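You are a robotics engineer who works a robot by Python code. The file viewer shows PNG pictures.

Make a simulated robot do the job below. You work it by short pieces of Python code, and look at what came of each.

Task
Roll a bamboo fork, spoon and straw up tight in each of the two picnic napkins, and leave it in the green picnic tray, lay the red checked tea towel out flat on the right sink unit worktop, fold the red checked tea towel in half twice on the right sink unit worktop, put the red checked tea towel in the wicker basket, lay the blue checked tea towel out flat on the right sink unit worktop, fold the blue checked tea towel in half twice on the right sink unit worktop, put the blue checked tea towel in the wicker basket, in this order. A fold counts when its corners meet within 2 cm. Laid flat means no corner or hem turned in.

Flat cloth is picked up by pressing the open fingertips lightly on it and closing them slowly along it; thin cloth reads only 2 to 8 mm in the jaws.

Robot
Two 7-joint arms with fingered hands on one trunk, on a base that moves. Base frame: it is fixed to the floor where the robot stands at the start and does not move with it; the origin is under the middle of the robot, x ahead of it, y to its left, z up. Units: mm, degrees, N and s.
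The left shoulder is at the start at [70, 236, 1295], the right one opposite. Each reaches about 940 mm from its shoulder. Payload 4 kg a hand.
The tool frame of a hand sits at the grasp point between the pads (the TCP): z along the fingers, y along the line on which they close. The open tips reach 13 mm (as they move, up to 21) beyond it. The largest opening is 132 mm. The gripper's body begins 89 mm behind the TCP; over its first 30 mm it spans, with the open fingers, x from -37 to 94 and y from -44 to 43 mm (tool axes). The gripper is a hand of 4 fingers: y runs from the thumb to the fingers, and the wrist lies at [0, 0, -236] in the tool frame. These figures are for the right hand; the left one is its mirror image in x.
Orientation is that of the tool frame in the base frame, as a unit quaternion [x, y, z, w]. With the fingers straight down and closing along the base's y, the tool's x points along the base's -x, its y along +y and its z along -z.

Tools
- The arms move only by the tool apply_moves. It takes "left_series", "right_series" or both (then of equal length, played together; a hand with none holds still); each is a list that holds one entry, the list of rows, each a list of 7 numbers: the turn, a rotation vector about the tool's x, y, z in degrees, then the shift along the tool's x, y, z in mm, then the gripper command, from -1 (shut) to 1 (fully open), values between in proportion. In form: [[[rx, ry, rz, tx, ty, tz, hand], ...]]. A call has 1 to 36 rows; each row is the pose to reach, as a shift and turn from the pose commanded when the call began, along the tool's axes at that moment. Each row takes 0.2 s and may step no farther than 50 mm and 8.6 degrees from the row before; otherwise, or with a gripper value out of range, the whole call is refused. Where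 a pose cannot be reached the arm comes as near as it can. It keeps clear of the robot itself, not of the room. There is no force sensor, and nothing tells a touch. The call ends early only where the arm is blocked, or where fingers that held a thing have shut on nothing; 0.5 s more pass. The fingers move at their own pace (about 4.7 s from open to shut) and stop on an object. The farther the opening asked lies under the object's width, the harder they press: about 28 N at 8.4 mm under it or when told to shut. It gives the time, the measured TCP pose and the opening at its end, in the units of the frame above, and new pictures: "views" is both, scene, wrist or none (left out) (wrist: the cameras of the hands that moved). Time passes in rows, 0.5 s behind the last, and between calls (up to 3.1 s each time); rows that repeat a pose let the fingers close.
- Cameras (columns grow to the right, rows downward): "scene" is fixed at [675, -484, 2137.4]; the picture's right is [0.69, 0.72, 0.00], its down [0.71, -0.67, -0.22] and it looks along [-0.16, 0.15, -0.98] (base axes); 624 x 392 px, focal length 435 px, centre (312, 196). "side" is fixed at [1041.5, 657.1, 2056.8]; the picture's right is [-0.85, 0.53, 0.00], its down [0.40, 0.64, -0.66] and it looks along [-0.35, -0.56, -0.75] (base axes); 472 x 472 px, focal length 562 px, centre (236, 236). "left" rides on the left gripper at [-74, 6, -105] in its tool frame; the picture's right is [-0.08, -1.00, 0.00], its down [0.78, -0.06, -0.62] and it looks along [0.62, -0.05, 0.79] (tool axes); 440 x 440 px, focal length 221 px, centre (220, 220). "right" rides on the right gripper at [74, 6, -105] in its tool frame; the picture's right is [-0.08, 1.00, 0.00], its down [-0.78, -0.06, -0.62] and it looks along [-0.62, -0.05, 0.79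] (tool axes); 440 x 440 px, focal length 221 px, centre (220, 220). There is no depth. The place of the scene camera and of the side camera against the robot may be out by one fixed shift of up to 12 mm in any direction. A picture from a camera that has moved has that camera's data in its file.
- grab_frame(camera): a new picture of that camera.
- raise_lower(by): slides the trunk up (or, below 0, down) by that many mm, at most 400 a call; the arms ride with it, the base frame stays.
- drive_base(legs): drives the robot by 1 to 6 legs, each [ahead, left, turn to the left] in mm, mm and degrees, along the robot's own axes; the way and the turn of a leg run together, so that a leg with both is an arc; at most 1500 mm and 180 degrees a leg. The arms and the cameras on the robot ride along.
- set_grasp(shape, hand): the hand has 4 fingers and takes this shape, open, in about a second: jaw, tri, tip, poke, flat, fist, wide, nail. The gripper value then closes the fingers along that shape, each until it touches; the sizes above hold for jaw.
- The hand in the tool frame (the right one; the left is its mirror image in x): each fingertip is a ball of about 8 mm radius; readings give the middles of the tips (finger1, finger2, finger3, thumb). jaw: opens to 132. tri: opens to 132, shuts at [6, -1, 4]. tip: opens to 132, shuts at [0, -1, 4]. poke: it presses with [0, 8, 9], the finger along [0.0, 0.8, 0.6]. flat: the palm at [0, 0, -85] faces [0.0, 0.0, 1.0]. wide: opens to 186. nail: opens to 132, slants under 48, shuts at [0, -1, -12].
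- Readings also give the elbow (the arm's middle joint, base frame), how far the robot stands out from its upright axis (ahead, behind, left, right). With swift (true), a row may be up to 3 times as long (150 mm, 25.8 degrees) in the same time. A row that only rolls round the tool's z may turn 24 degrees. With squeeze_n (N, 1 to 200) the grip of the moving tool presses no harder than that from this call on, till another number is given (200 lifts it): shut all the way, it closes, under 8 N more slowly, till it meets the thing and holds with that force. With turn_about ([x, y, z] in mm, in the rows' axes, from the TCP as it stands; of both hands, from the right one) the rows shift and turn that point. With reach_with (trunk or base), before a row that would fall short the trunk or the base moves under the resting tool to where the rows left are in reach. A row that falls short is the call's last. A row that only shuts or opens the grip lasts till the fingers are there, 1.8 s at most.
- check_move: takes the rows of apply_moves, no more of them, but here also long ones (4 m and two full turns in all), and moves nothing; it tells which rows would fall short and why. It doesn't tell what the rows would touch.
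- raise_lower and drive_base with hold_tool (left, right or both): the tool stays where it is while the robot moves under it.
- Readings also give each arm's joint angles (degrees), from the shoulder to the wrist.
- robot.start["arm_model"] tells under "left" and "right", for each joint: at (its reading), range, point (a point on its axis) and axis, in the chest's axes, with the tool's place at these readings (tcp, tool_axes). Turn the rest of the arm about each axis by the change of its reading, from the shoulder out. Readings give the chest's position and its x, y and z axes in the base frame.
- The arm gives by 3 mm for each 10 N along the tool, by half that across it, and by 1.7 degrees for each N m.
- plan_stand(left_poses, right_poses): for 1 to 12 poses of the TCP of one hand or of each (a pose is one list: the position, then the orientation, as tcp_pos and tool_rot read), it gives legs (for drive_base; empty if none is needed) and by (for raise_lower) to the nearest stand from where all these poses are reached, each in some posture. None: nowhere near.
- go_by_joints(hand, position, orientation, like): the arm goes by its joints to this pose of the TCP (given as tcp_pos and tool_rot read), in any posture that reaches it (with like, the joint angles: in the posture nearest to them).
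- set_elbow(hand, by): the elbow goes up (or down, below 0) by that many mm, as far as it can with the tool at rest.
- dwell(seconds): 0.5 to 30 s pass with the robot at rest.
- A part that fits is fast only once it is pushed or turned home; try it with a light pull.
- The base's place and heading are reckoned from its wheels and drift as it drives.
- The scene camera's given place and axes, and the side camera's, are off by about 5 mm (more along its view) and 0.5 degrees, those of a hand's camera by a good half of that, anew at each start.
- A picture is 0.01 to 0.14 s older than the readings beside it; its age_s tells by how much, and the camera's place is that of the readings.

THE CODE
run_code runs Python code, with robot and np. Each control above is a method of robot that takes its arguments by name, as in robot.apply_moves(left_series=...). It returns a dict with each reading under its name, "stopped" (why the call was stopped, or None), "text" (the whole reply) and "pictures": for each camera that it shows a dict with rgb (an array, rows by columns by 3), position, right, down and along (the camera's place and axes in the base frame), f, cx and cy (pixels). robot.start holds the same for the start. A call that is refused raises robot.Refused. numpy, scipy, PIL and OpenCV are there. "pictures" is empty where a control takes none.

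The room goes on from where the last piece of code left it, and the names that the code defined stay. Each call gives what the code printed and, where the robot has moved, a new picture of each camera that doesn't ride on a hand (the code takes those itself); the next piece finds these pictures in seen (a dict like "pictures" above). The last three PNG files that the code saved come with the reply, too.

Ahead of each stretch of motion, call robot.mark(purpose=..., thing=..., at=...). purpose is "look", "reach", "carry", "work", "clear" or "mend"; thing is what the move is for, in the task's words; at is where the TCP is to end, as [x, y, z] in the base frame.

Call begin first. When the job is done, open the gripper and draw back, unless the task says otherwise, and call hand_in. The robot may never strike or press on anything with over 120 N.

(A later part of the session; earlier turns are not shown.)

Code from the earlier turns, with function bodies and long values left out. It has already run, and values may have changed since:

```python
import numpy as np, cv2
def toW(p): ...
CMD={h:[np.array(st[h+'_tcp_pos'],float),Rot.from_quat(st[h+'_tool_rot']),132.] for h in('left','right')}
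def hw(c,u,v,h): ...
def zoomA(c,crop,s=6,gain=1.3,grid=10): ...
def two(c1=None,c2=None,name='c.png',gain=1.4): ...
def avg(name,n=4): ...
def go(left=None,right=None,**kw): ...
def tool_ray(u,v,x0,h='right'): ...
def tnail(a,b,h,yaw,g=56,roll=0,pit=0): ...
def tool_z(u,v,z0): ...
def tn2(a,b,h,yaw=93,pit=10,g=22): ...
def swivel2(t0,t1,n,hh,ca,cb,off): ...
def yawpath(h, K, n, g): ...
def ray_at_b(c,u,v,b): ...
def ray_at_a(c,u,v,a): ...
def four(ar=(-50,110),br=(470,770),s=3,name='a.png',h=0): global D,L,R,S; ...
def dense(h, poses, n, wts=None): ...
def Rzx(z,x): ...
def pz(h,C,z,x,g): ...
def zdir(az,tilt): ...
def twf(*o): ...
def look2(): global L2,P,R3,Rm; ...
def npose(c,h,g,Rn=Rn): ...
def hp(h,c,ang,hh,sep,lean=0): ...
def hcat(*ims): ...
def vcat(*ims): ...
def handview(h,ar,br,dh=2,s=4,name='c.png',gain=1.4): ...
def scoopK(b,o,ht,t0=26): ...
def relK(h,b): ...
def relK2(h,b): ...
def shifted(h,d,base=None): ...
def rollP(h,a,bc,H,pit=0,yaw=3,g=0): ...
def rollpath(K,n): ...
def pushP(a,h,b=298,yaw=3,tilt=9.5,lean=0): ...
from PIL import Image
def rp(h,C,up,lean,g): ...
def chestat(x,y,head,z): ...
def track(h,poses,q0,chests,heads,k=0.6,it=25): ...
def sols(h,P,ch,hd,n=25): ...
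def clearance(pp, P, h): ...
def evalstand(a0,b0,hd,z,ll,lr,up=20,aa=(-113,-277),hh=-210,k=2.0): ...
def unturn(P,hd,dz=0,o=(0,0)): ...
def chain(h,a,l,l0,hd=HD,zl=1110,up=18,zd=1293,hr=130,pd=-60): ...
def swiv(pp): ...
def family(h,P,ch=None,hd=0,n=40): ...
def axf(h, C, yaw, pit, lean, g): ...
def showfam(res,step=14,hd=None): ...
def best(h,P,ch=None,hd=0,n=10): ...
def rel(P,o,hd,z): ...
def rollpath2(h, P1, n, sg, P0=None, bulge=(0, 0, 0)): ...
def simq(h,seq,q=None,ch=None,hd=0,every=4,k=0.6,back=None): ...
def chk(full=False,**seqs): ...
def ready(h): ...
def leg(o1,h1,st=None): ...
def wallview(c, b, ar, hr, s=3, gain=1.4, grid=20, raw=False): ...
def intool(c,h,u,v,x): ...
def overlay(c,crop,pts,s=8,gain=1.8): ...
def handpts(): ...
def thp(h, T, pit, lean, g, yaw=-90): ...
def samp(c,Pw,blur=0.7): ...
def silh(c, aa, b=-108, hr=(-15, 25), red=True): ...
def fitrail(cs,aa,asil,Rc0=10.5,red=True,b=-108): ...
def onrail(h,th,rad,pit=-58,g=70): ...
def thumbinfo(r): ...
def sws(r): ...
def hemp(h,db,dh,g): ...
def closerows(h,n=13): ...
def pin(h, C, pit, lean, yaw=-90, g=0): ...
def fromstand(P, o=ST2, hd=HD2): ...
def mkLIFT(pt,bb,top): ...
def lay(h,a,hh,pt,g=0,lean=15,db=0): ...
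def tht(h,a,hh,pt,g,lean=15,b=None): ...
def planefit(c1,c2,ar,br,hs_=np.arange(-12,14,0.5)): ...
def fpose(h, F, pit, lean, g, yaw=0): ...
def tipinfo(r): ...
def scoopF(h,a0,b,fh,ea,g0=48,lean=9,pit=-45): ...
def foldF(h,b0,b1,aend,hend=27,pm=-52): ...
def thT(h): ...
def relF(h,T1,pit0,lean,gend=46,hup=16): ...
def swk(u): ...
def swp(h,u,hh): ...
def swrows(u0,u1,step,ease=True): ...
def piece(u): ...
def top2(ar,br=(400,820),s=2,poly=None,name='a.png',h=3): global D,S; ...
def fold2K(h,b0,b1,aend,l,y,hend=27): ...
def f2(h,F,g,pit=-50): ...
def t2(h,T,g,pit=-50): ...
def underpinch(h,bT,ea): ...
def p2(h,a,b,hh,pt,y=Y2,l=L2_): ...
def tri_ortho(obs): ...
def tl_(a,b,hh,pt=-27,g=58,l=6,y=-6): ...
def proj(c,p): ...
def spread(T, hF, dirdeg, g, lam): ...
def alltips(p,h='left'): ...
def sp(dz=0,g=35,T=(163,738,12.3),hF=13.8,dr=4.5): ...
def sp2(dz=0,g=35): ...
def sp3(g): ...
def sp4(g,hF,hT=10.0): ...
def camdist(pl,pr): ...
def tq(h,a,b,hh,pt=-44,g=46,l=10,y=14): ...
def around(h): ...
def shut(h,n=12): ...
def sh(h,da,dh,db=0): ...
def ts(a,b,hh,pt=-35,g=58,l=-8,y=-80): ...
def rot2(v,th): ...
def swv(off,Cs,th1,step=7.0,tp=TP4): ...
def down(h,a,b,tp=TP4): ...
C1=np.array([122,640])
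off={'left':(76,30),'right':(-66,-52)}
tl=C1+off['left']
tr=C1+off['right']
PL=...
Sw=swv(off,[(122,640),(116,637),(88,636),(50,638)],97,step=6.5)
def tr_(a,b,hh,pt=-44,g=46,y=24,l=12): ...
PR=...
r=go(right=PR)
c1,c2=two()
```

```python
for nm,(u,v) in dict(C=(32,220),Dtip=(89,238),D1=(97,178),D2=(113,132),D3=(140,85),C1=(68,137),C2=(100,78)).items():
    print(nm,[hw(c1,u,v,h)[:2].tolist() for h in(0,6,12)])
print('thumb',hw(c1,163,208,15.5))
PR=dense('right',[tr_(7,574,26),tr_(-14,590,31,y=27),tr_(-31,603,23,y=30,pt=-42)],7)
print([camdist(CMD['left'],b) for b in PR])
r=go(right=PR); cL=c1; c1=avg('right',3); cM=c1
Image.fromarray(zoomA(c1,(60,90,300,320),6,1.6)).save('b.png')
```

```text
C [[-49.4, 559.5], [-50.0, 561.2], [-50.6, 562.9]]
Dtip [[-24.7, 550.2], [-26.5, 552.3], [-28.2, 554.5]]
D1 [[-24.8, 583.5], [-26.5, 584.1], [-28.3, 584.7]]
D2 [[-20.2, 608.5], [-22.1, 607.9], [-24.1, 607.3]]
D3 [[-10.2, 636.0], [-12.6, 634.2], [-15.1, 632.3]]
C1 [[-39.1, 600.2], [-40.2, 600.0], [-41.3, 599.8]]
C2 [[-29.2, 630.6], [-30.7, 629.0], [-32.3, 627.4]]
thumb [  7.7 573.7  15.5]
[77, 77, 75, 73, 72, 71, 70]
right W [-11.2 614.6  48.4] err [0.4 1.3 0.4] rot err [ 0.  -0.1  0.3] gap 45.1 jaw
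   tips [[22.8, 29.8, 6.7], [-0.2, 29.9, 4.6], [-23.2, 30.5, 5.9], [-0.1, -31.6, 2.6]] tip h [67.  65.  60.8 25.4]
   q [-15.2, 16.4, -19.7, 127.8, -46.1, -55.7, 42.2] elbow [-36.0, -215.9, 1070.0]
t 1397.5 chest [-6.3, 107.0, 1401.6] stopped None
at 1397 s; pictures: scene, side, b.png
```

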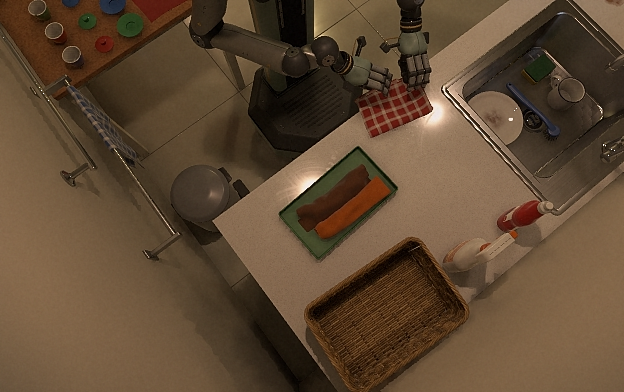

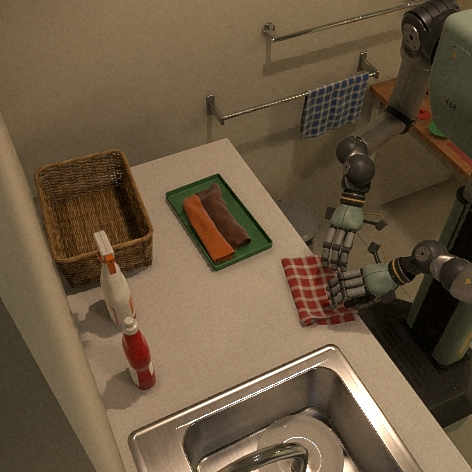

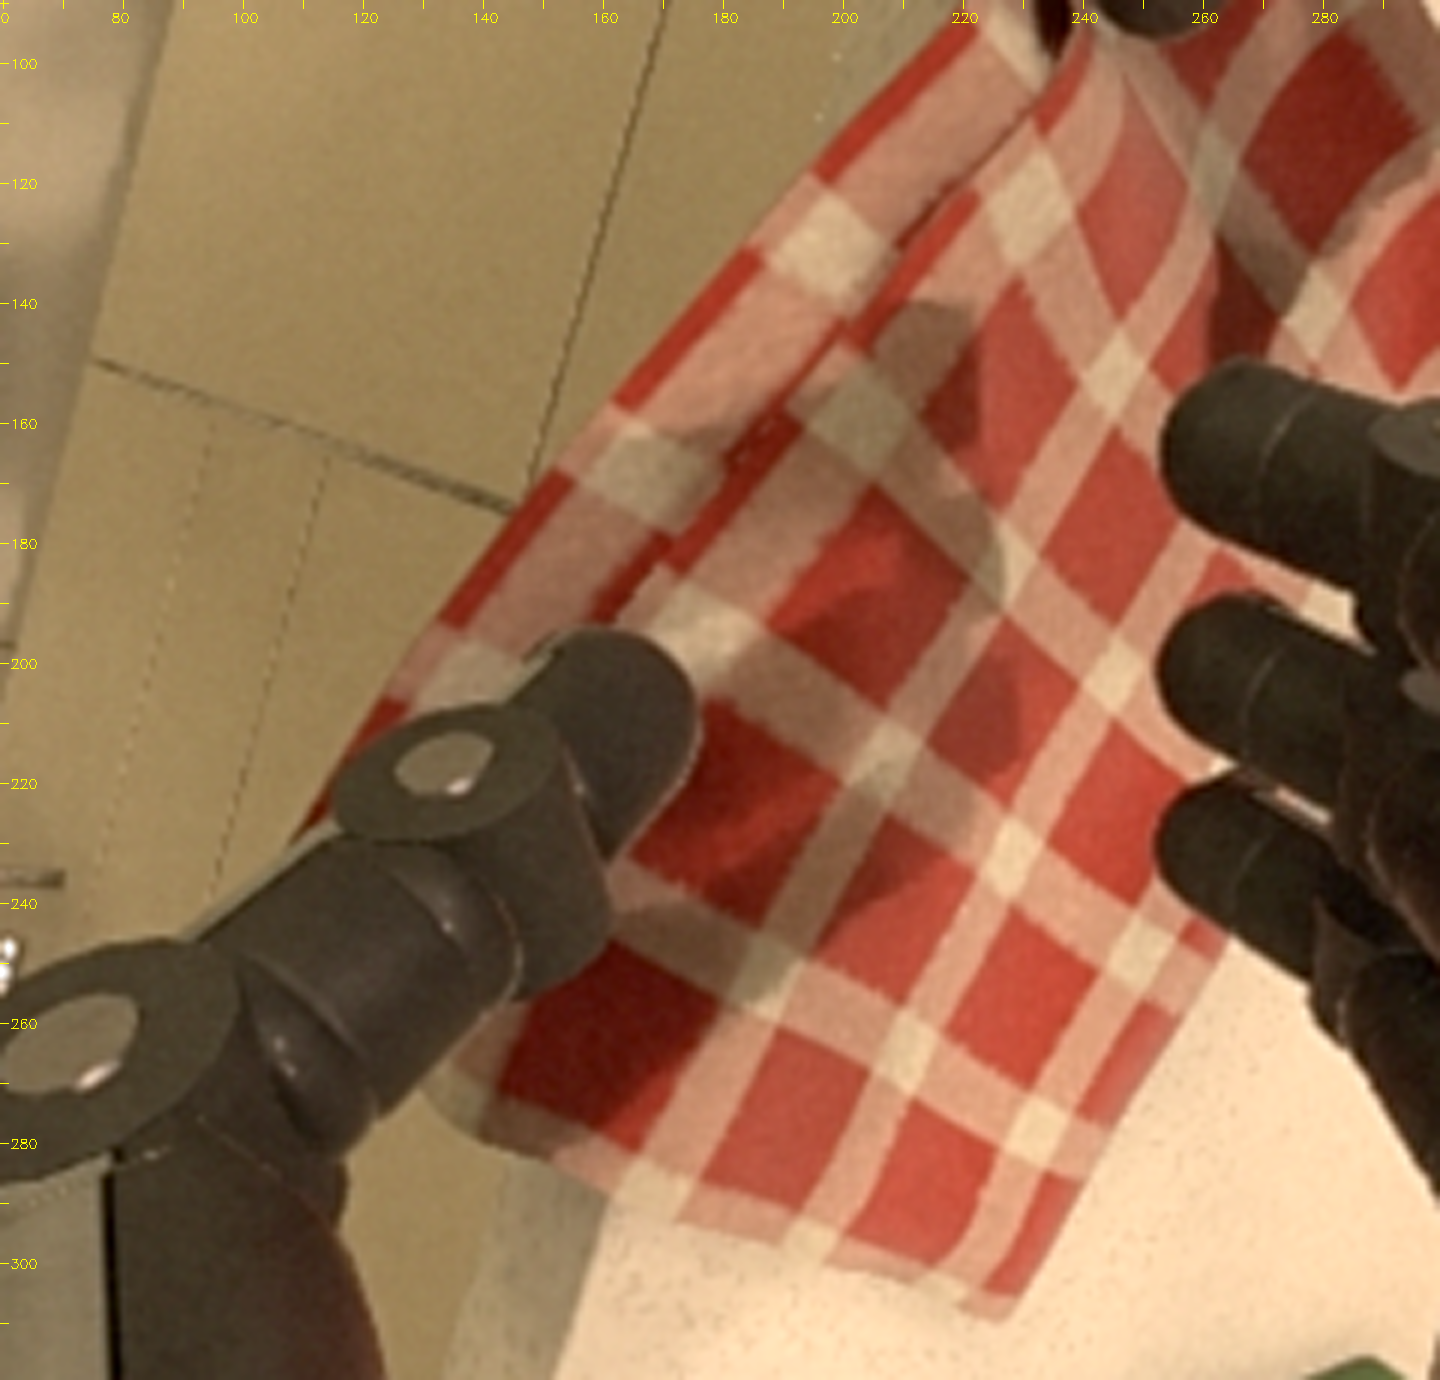

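```python
def te(a,b,hh,pt=-42,g=52,y=30): return tr_(a,b,hh,pt=pt,g=g,y=y)
PR=[te(a,603,hh,g=g) for a,hh,g in[(-33,18,49),(-33.5,12,52),(-33.5,6,55),(-33,0,58),(-32,-6,58),(-31,-11,58),(-29.5,-14,58)]]
print(alltips(PR[-1],'right'),[camdist(CMD['left'],b) for b in PR])
r=go(right=PR); c1=avg('right',3); c2=avg('left',3)
Image.fromarray(hcat(zoomA(c1,(60,90,300,320),4,1.6),zoomA(c2,(220,0,440,230),4,1.6))).save('b.png')
```

```text
[[5.9, 649.6, 39.7], [19.9, 631.7, 36.1], [33.9, 613.9, 32.6], [-29.5, 603.0, -14.0]] [70, 68, 67, 66, 66, 66, 66]
right W [ -6.6 616.5  14.9] err [-0.4  1.1 -0.1] rot err [ 0.  -0.1  0.3] gap 57.4 jaw
   tips [[23.6, 37.0, 6.1], [-0.4, 37.0, 4.8], [-22.9, 36.4, 4.7], [0.0, -37.6, 3.5]] tip h [ 38.9  36.1  32.2 -12.8]
   q [-16.7, 16.0, -21.1, 122.6, -37.4, -52.2, 32.6] elbow [-45.2, -211.9, 1069.7]
t 1399.2 chest [-6.5, 106.7, 1401.1] stopped None
at 1399 s; pictures: scene, side, b.png
```

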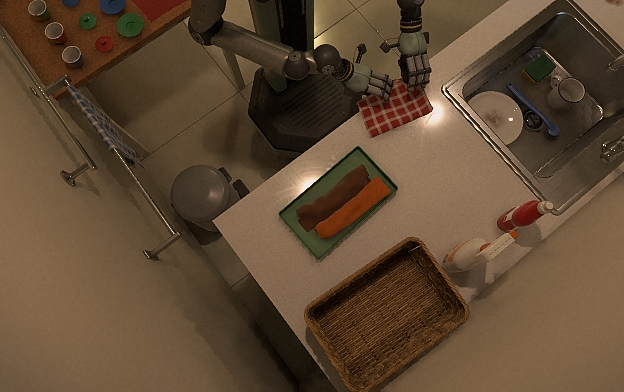

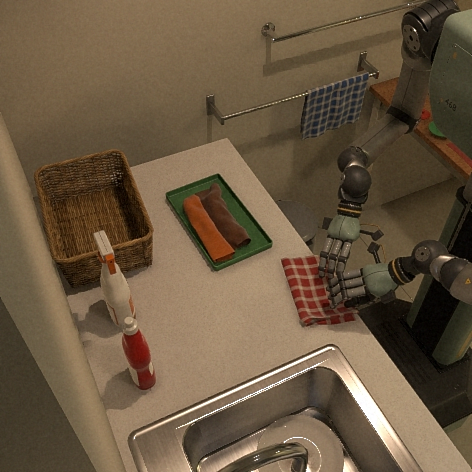

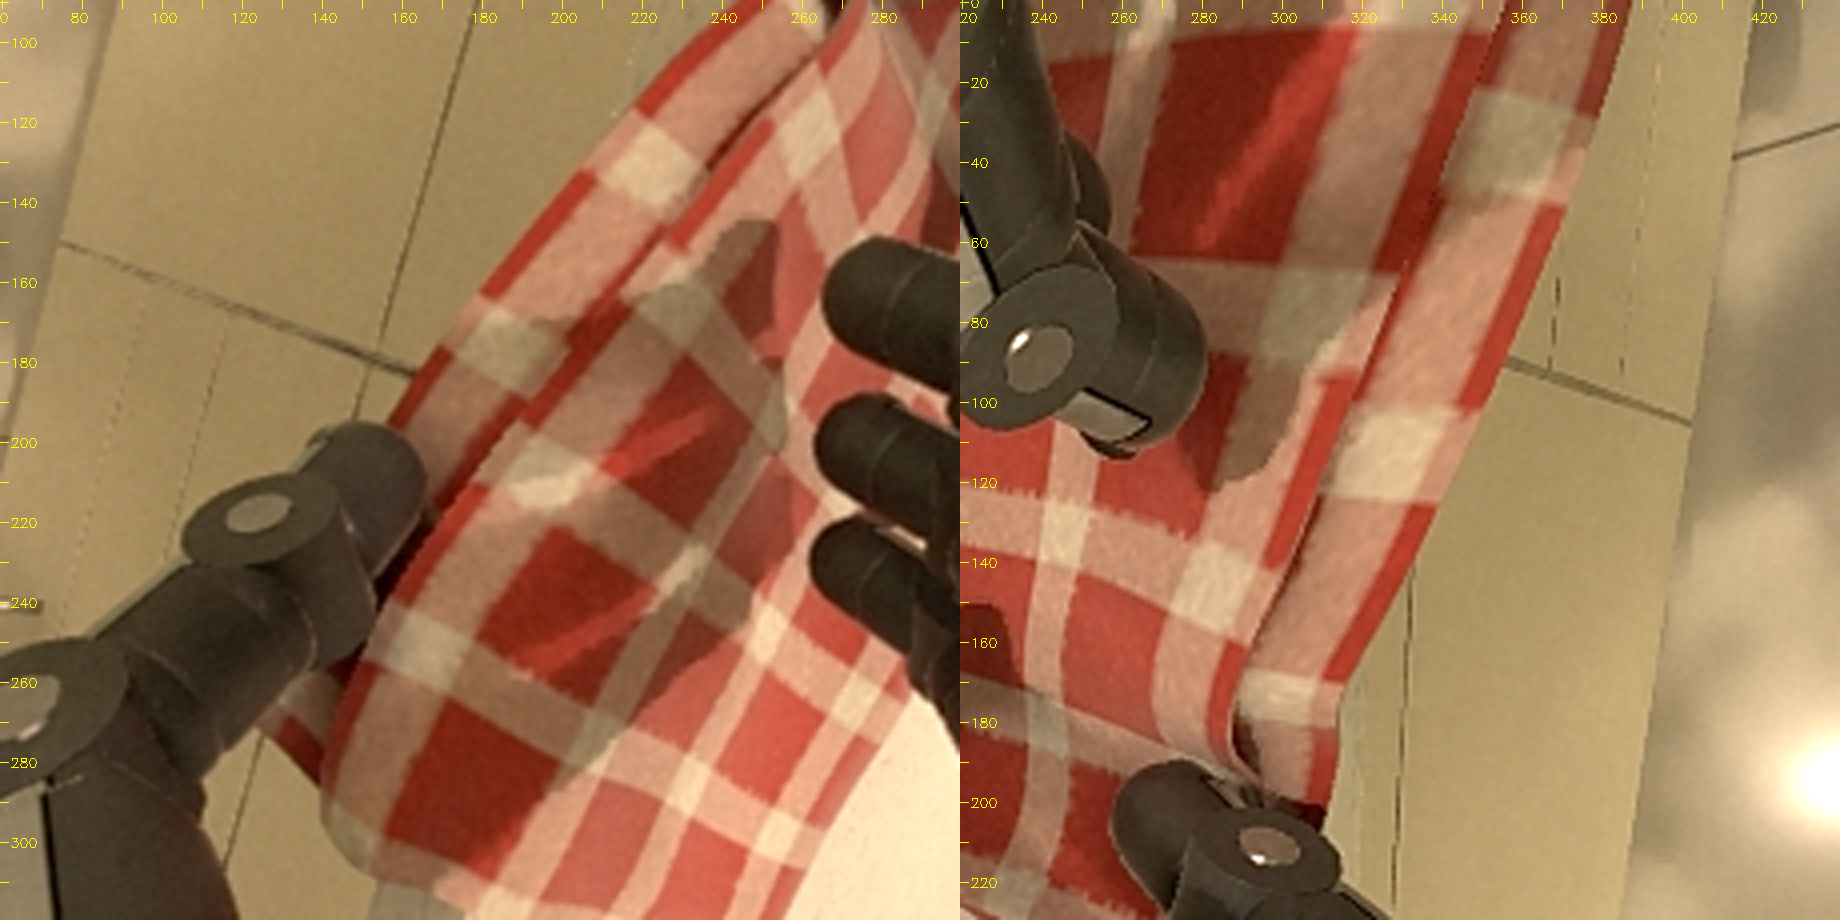

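```python
PR=[te(a,603,hh,g=58) for a,hh in[(-26,-14),(-22,-12.5),(-18.5,-9),(-16.5,-4),(-14.5,1)]]
r=go(right=PR); c1=avg('right',3); c2=avg('left',3)
Image.fromarray(hcat(zoomA(c1,(60,90,300,320),4,1.6),zoomA(c2,(220,0,440,230),4,1.6))).save('b.png')
```

```text
right W [  9.1 616.4  30.4] err [0.3 0.9 0.4] rot err [ 0.  -0.1  0.3] gap 57.6 jaw
   tips [[23.6, 37.0, 6.1], [-0.4, 37.0, 4.8], [-22.9, 36.4, 4.7], [0.0, -37.6, 3.5]] tip h [54.4 51.6 47.7  2.7]
   q [-13.2, 14.9, -19.6, 122.8, -44.0, -54.0, 38.5] elbow [-24.1, -209.1, 1065.1]
t 1400.8 chest [-6.4, 106.6, 1401.1] stopped None
at 1401 s; pictures: scene, side, b.png
```

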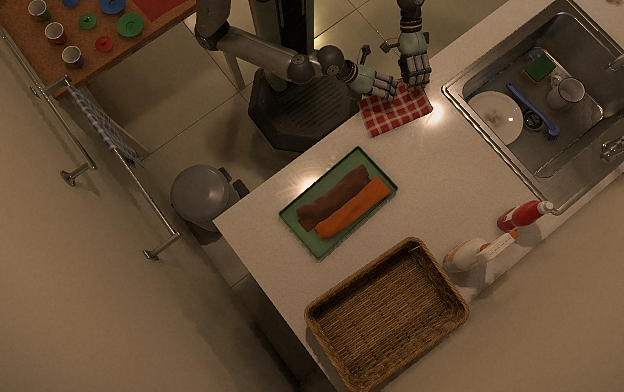

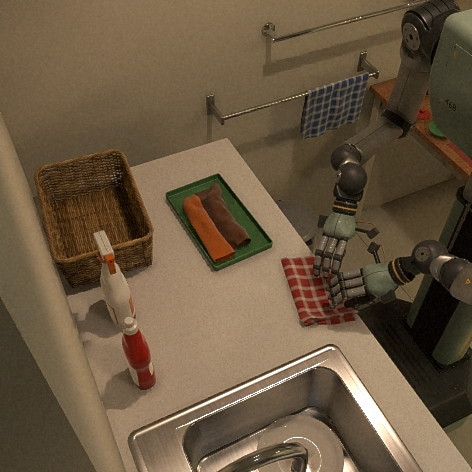

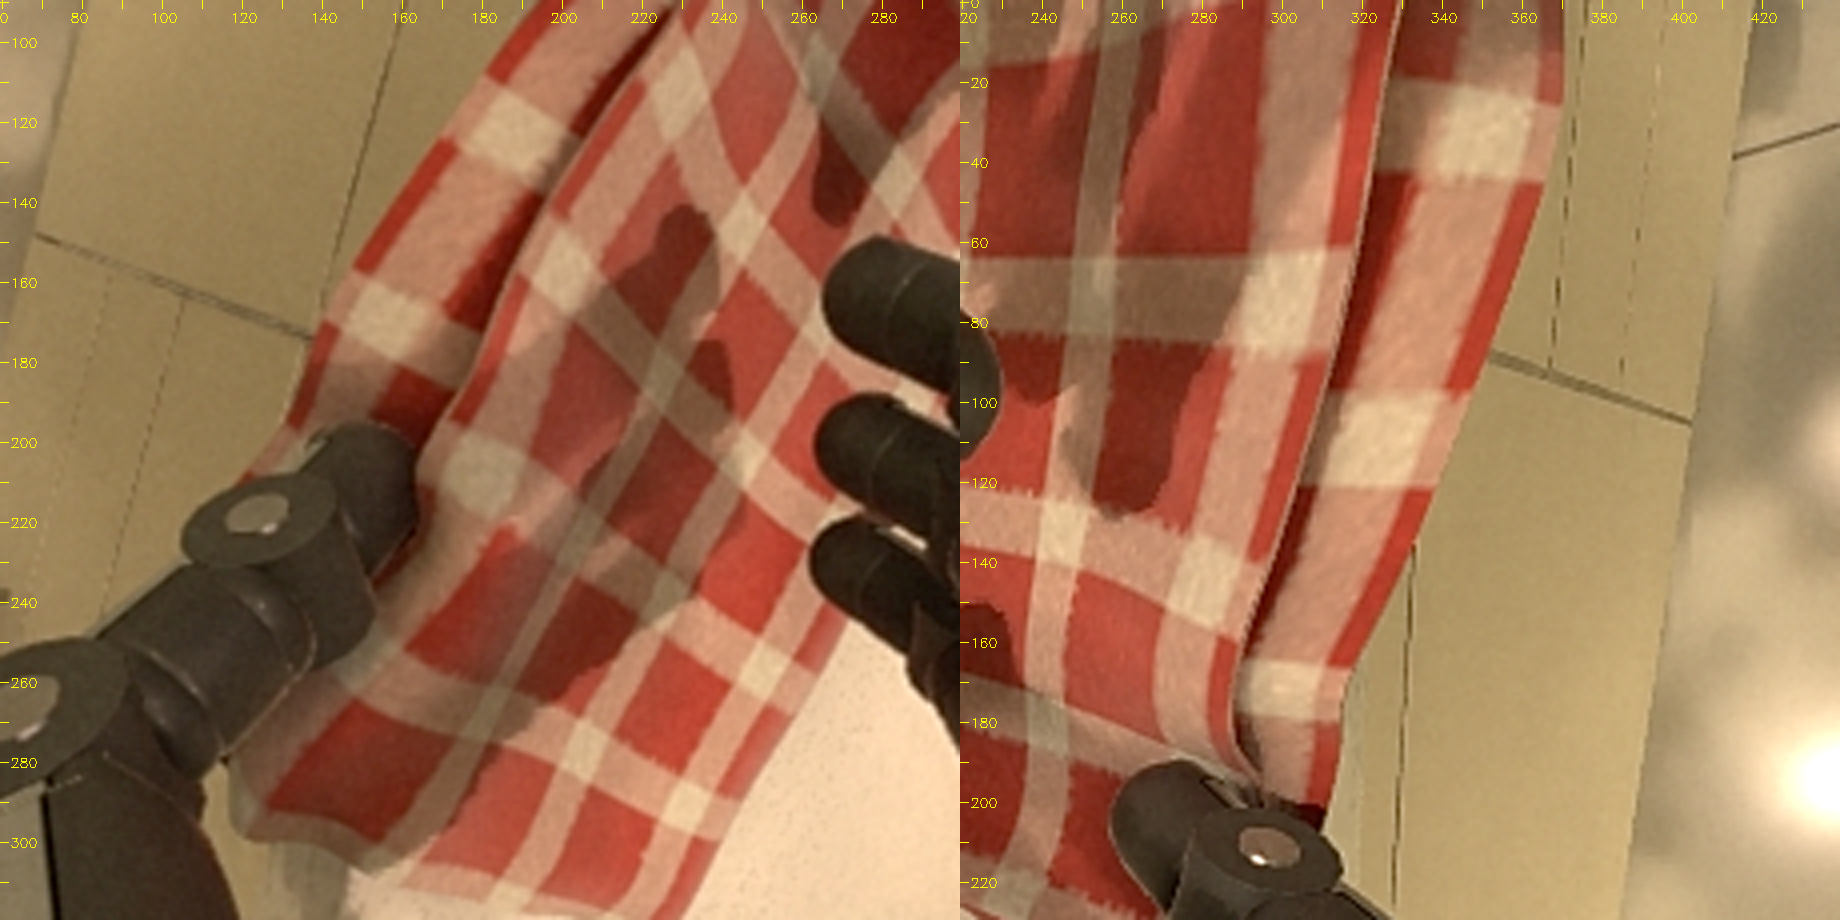

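```python
print('thumb',hw(c1,152,209,2.7),toW(c1['position']).round())
for nm,(u,v) in dict(D2in=(171,194),Dtouch=(163,208),D3=(188,157),D3b=(197,141),D1=(143,255),Dc=(117,280),C2=(141,168)).items():
    print(nm,[hw(c1,u,v,h)[:2].tolist() for h in(0,6,12,18)])
print(twf((c1,188,157),(c2,317,60)),twf((c1,197,141),(c2,311,88)),twf((c1,140,169),(c2,370,26)),twf((c1,148,156),(c2,365,45)))
Image.fromarray(zoomA(c1,(100,170,210,300),10,1.9)).save('b.png')
```

```text
thumb [-16.5 604.5   2.7] [-80. 624. 123.]
D2in [[-5.5, 615.9], [-9.1, 616.3], [-12.8, 616.7], [-16.4, 617.0]]
Dtouch [[-8.1, 606.1], [-11.7, 607.0], [-15.2, 607.8], [-18.7, 608.7]]
D3 [[-1.3, 641.4], [-5.2, 640.5], [-9.0, 639.6], [-12.9, 638.8]]
D3b [[1.7, 652.9], [-2.3, 651.5], [-6.3, 650.0], [-10.3, 648.6]]
D1 [[-12.3, 574.3], [-15.6, 576.7], [-19.0, 579.1], [-22.3, 581.5]]
Dc [[-24.1, 557.7], [-26.9, 560.9], [-29.6, 564.2], [-32.3, 567.4]]
C2 [[-28.3, 625.4], [-30.8, 625.3], [-33.4, 625.3], [-35.9, 625.2]]
(array([-11.7, 640. ,  13.9]), [1.4, 1.4]) (array([ -9.5, 650. ,  14.5]), [1.5, 1.5]) (array([-23.8, 625.6, -14.9]), [1.5, 1.5]) (array([-24.1, 634.3,  -8.2]), [1.4, 1.4])
at 1401 s; pictures: b.png
```

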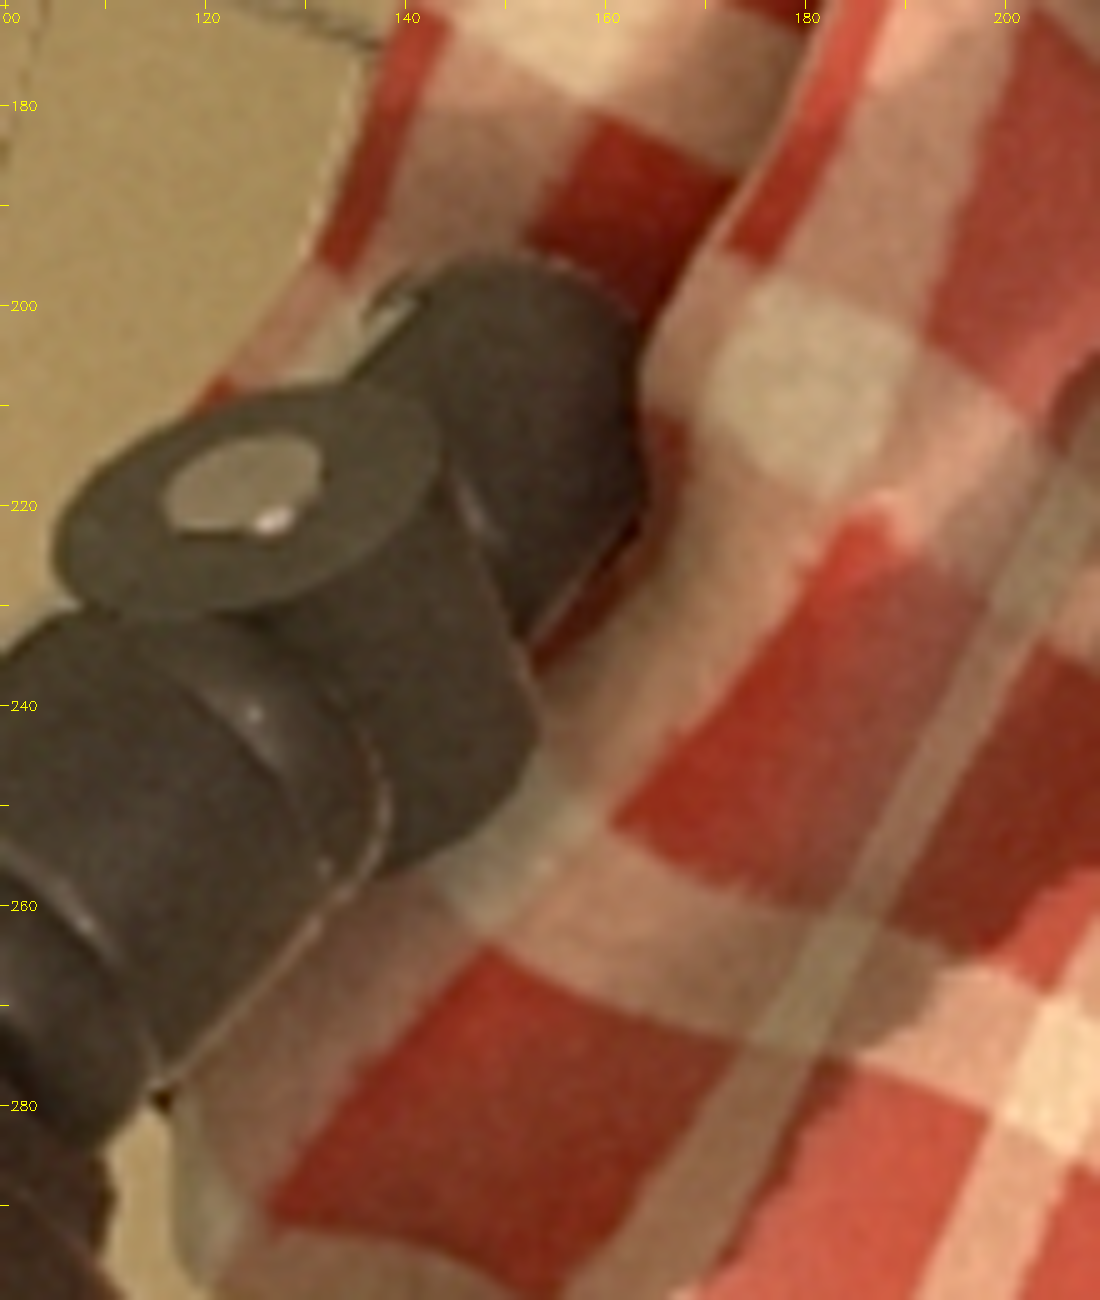

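```python
PR=[te(a,b,hh,pt=pt,g=58) for a,b,hh,pt in[(-15,602,3,-48),(-15,601,6,-54),(-14.5,600,9.5,-60),(-13,599,13,-64),(-10,598,16,-64),(-6,597,17.5,-62),(-2,596,18,-59)]]
print([camdist(CMD['left'],b) for b in PR])
r=go(right=PR); c1=avg('right',3); c2=avg('left',3)
Image.fromarray(hcat(zoomA(c1,(60,90,300,320),4,1.6),zoomA(c2,(220,0,440,230),4,1.6))).save('b.png')
```

```text
[67, 79, 90, 97, 95, 90, 84]
right W [ 13.6 605.   53.6] err [0.6 1.4 0.2] rot err [-0.2 -0.1  0.2] gap 57.9 jaw
   tips [[23.6, 37.0, 6.1], [-0.4, 37.0, 4.8], [-22.9, 36.4, 4.7], [0.0, -37.6, 3.5]] tip h [84.9 82.9 80.  19.6]
   q [-23.5, 19.0, -18.2, 124.1, -25.9, -31.4, 19.6] elbow [-82.0, -227.0, 1084.9]
t 1402.7 chest [-6.5, 106.5, 1401.1] stopped None
at 1403 s; pictures: scene, side, b.png
```

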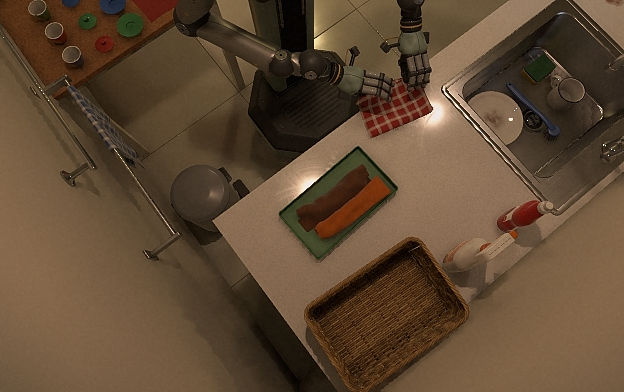

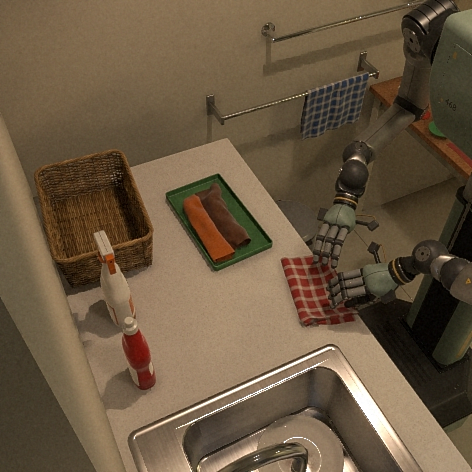

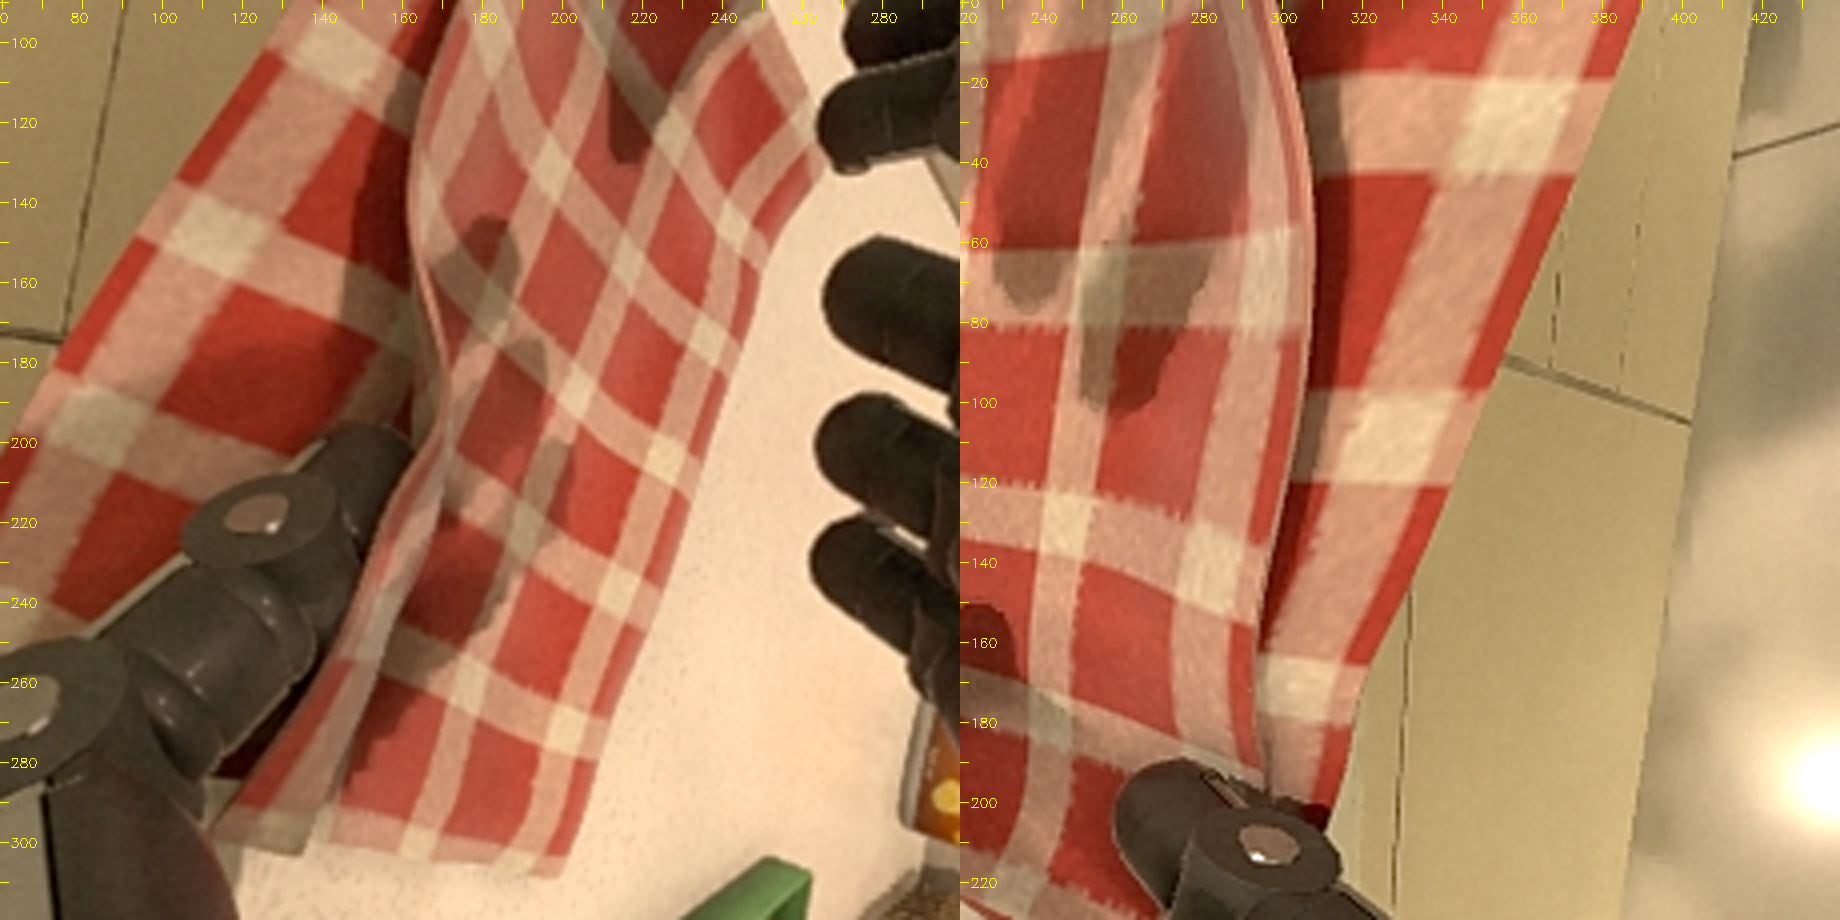

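```python
def tl2(a,b,hh,y=42): return tq('left',a,b,hh,-44,46,12,y)
PL=dense('left',[tl2(14,712,30,18),tl2(55,706,38,32),tl2(94,692,26)],8)+[tl2(94,692,hh) for hh in(17,12,10)]
hold=tuple(CMD['right'])
PR=[hold]*3+dense('right',[te(3,594,16.5,pt=-54,g=58,y=14),te(11,588,16,pt=-50,g=58,y=-8)],10)
PL+=[PL[-1]]*(len(PR)-len(PL))
def hpts(p,h):
    s=-1 if h=='left' else 1; g=p[2]
    L=[([74*s,6,-105],24),([45*s,6,-115],14),([0,0,-110],46),([0,0,-170],40),([0,0,-236],45)]+[([x,y,z],12) for x in(-23,23) for y,z in((g/2+8,5),(g/2+30,-18),(g/2+32,-50),(40,-85))]+[([0,-g/2-10,4],9),([0,-g/2-32,-22],13),([0,-g/2-30,-70],18)]
    return [(p[0]+p[1].apply(v),r_) for v,r_ in L]
def handgap(pl,pr): return round(min(np.linalg.norm(a-b)-r1-r2 for a,r1 in hpts(pl,'left') for b,r2 in hpts(pr,'right')))
print([handgap(a,b) for a,b in zip(PL,PR)], handgap(CMD['left'],CMD['right']), chk(left=PL,right=PR))
```

```text
[31, 30, 32, 37, 41, 45, 48, 47, 48, 47, 44, 37, 32] 33 OK
at 1403 s; pictures: scene, side
```

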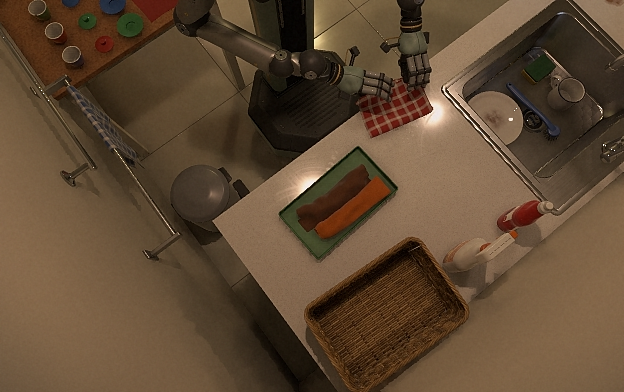

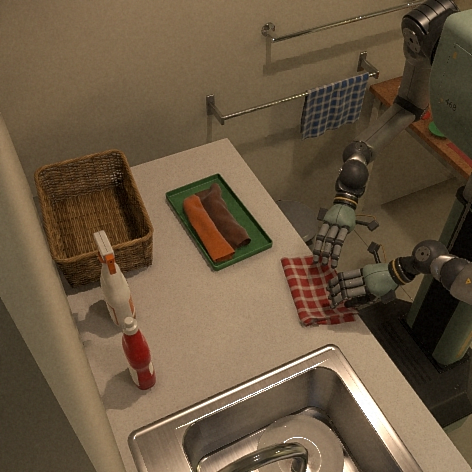

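```python
r=go(PL,PR); c1,c2=two(); top2((-60,200),(500,790),s=3,h=6)
```

```text
left W [109.9 679.   36.9] err [-0.3  0.5  1.2] rot err [-0.  -0.2 -0. ] gap 47.3 jaw
   tips [[-22.6, 31.0, 5.8], [0.2, 32.3, 4.8], [22.5, 31.3, 4.7], [0.0, -32.3, 3.4]] tip h [57.8 55.9 51.9 12.1]
   q [74.7, 47.5, -117.2, 109.8, -8.5, -15.1, 86.0] elbow [356.1, 540.2, 1319.8]
right W [ 33.6 585.9  48.1] err [ 0.8  1.8 -0.3] rot err [ 0.  -0.1  0.2] gap 57.9 jaw
   tips [[23.6, 37.0, 6.1], [-0.4, 37.0, 4.8], [-22.9, 36.4, 4.7], [0.0, -37.6, 3.5]] tip h [75.8 73.4 69.9 17.1]
   q [-27.6, -5.1, -35.9, 122.9, 39.8, -39.2, -19.9] elbow [-96.8, -71.1, 1084.0]
t 1406.7 chest [-5.9, 107.3, 1401.0] stopped None
at 1407 s; pictures: scene, side, c.png, a.png
```

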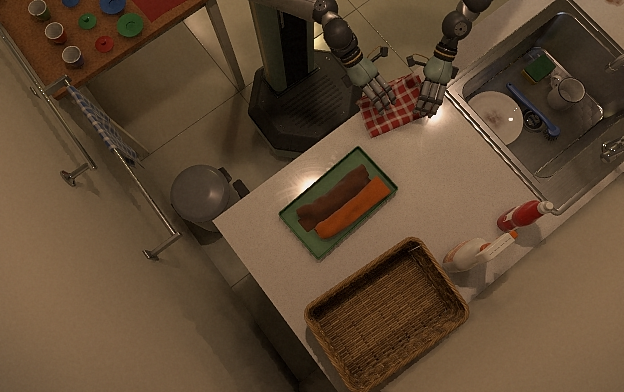

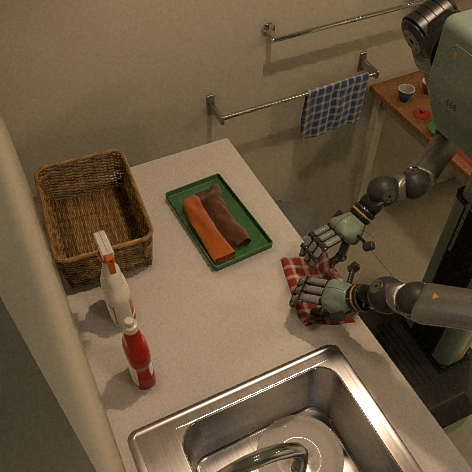

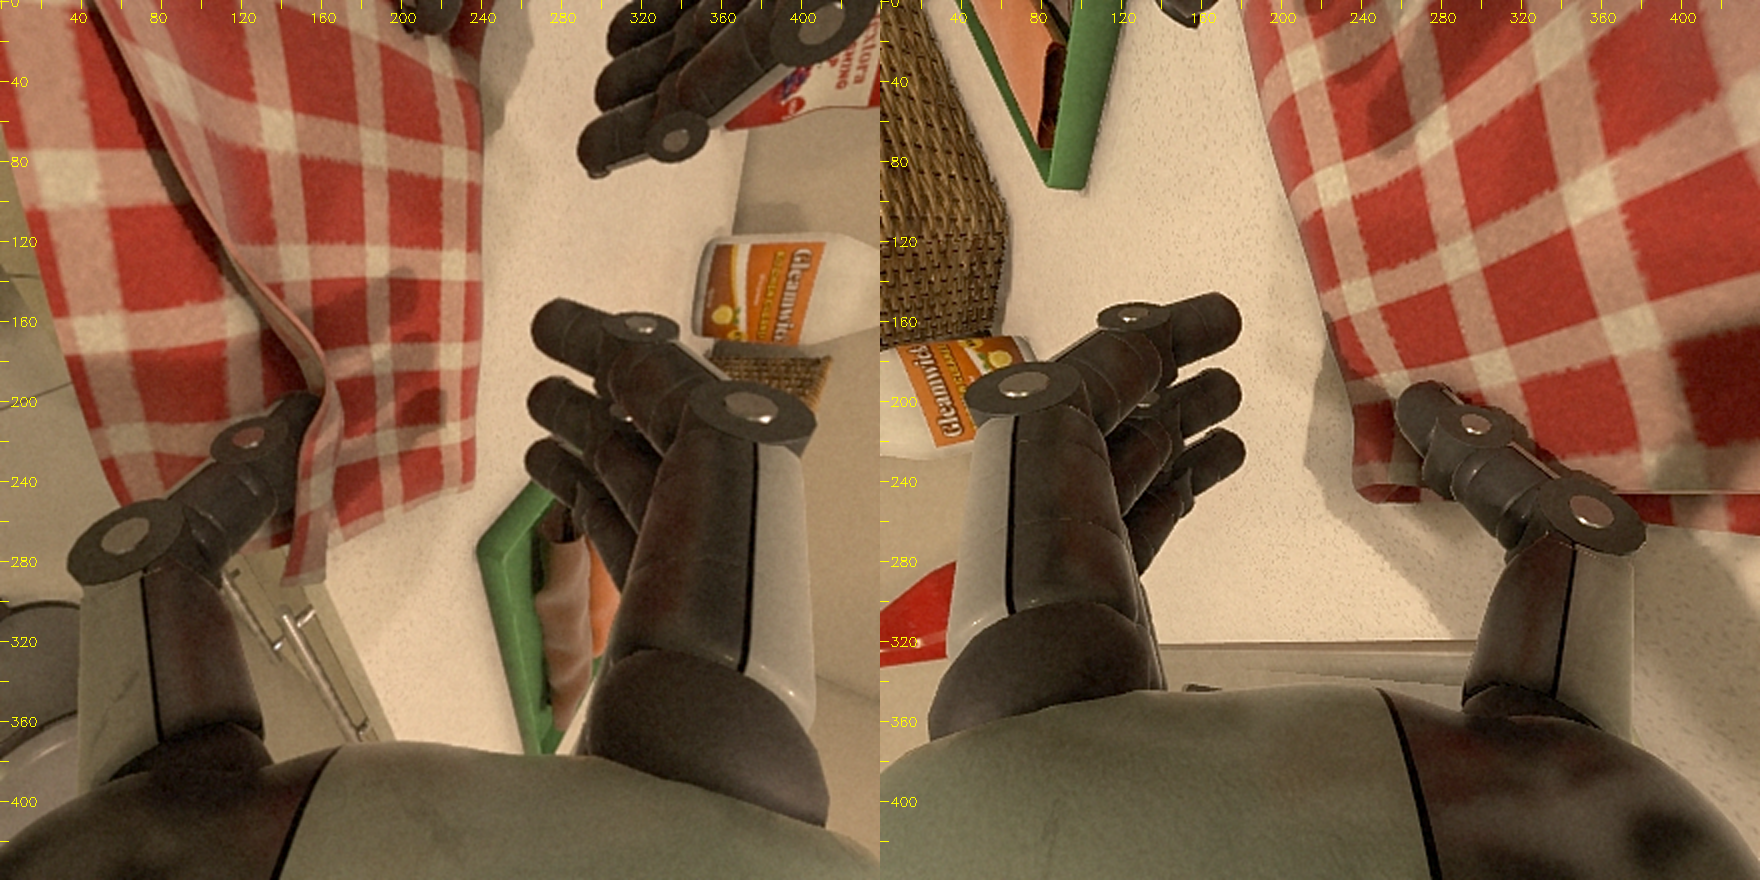

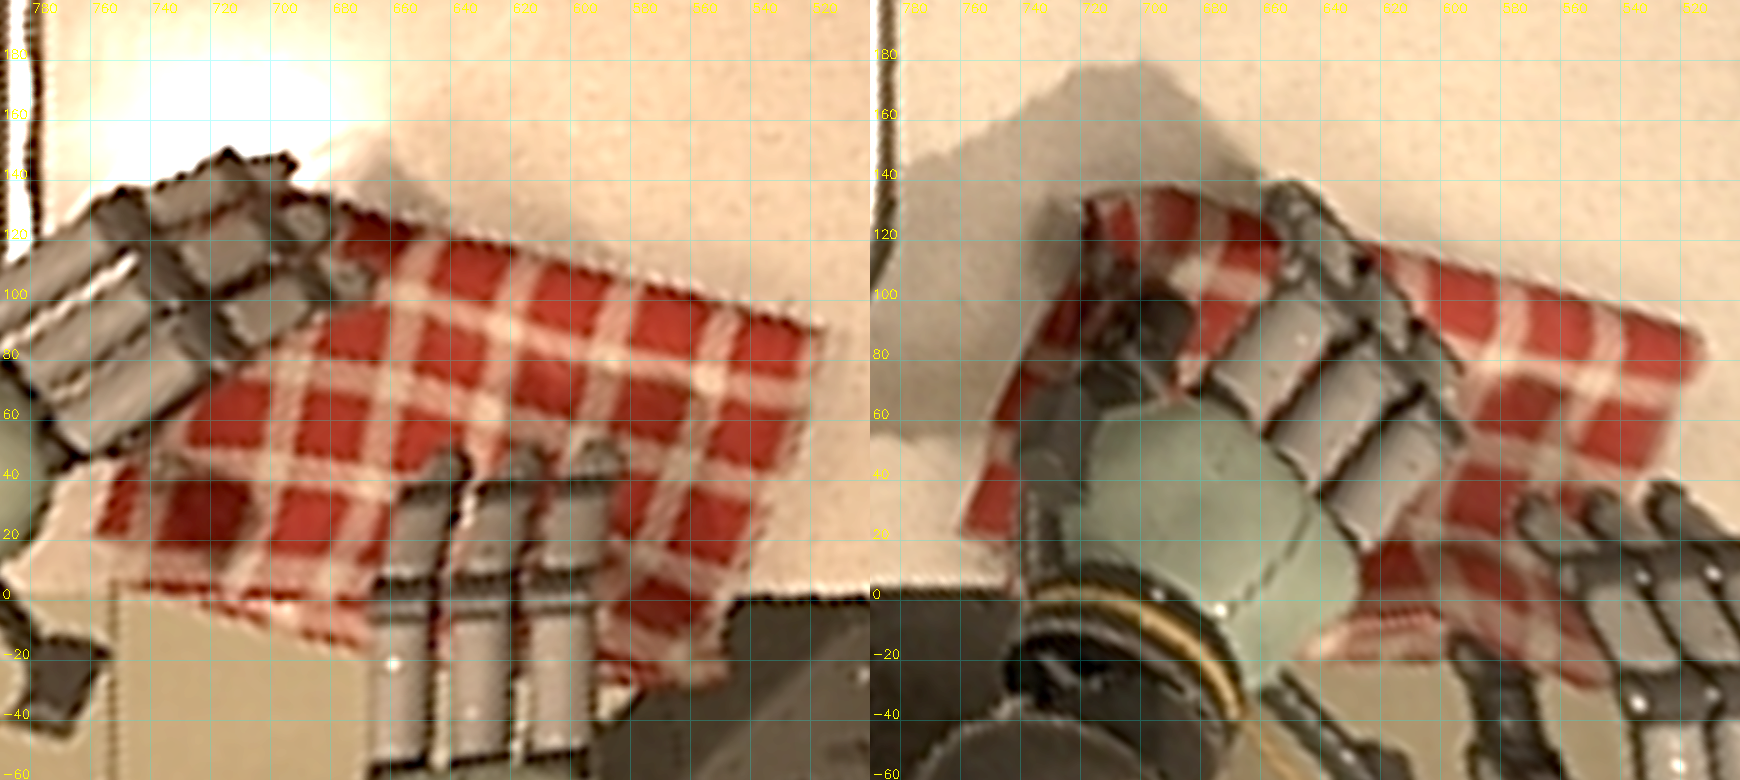

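```python
PR=dense('right',[te(-6,586,17,pt=-50,g=56,y=-4),te(-26,582,16,pt=-49,g=52,y=2),te(-44,580,18,pt=-47,g=48,y=8),te(-56,582,30,pt=-45,g=46,y=12)],12)
r=go(right=PR); c1=avg('right',3); cN=c1; two(c1=c1); top2((-60,200),(500,790),s=3,h=6)
```

```text
right W [-35.1 586.5  56.7] err [0.6 1.1 0.6] rot err [ 0.1 -0.2 -0. ] gap 46.6 jaw
   tips [[22.7, 30.5, 5.6], [1.4, 32.2, 4.6], [-23.0, 32.1, 6.4], [0.3, -33.4, 3.2]] tip h [77.6 76.4 71.6 30.9]
   q [-32.3, 13.1, -31.2, 134.7, 12.0, -53.5, -0.3] elbow [-133.1, -180.1, 1097.8]
t 1409.5 chest [-6.3, 107.0, 1401.1] stopped None
at 1410 s; pictures: scene, side, c.png, a.png
```

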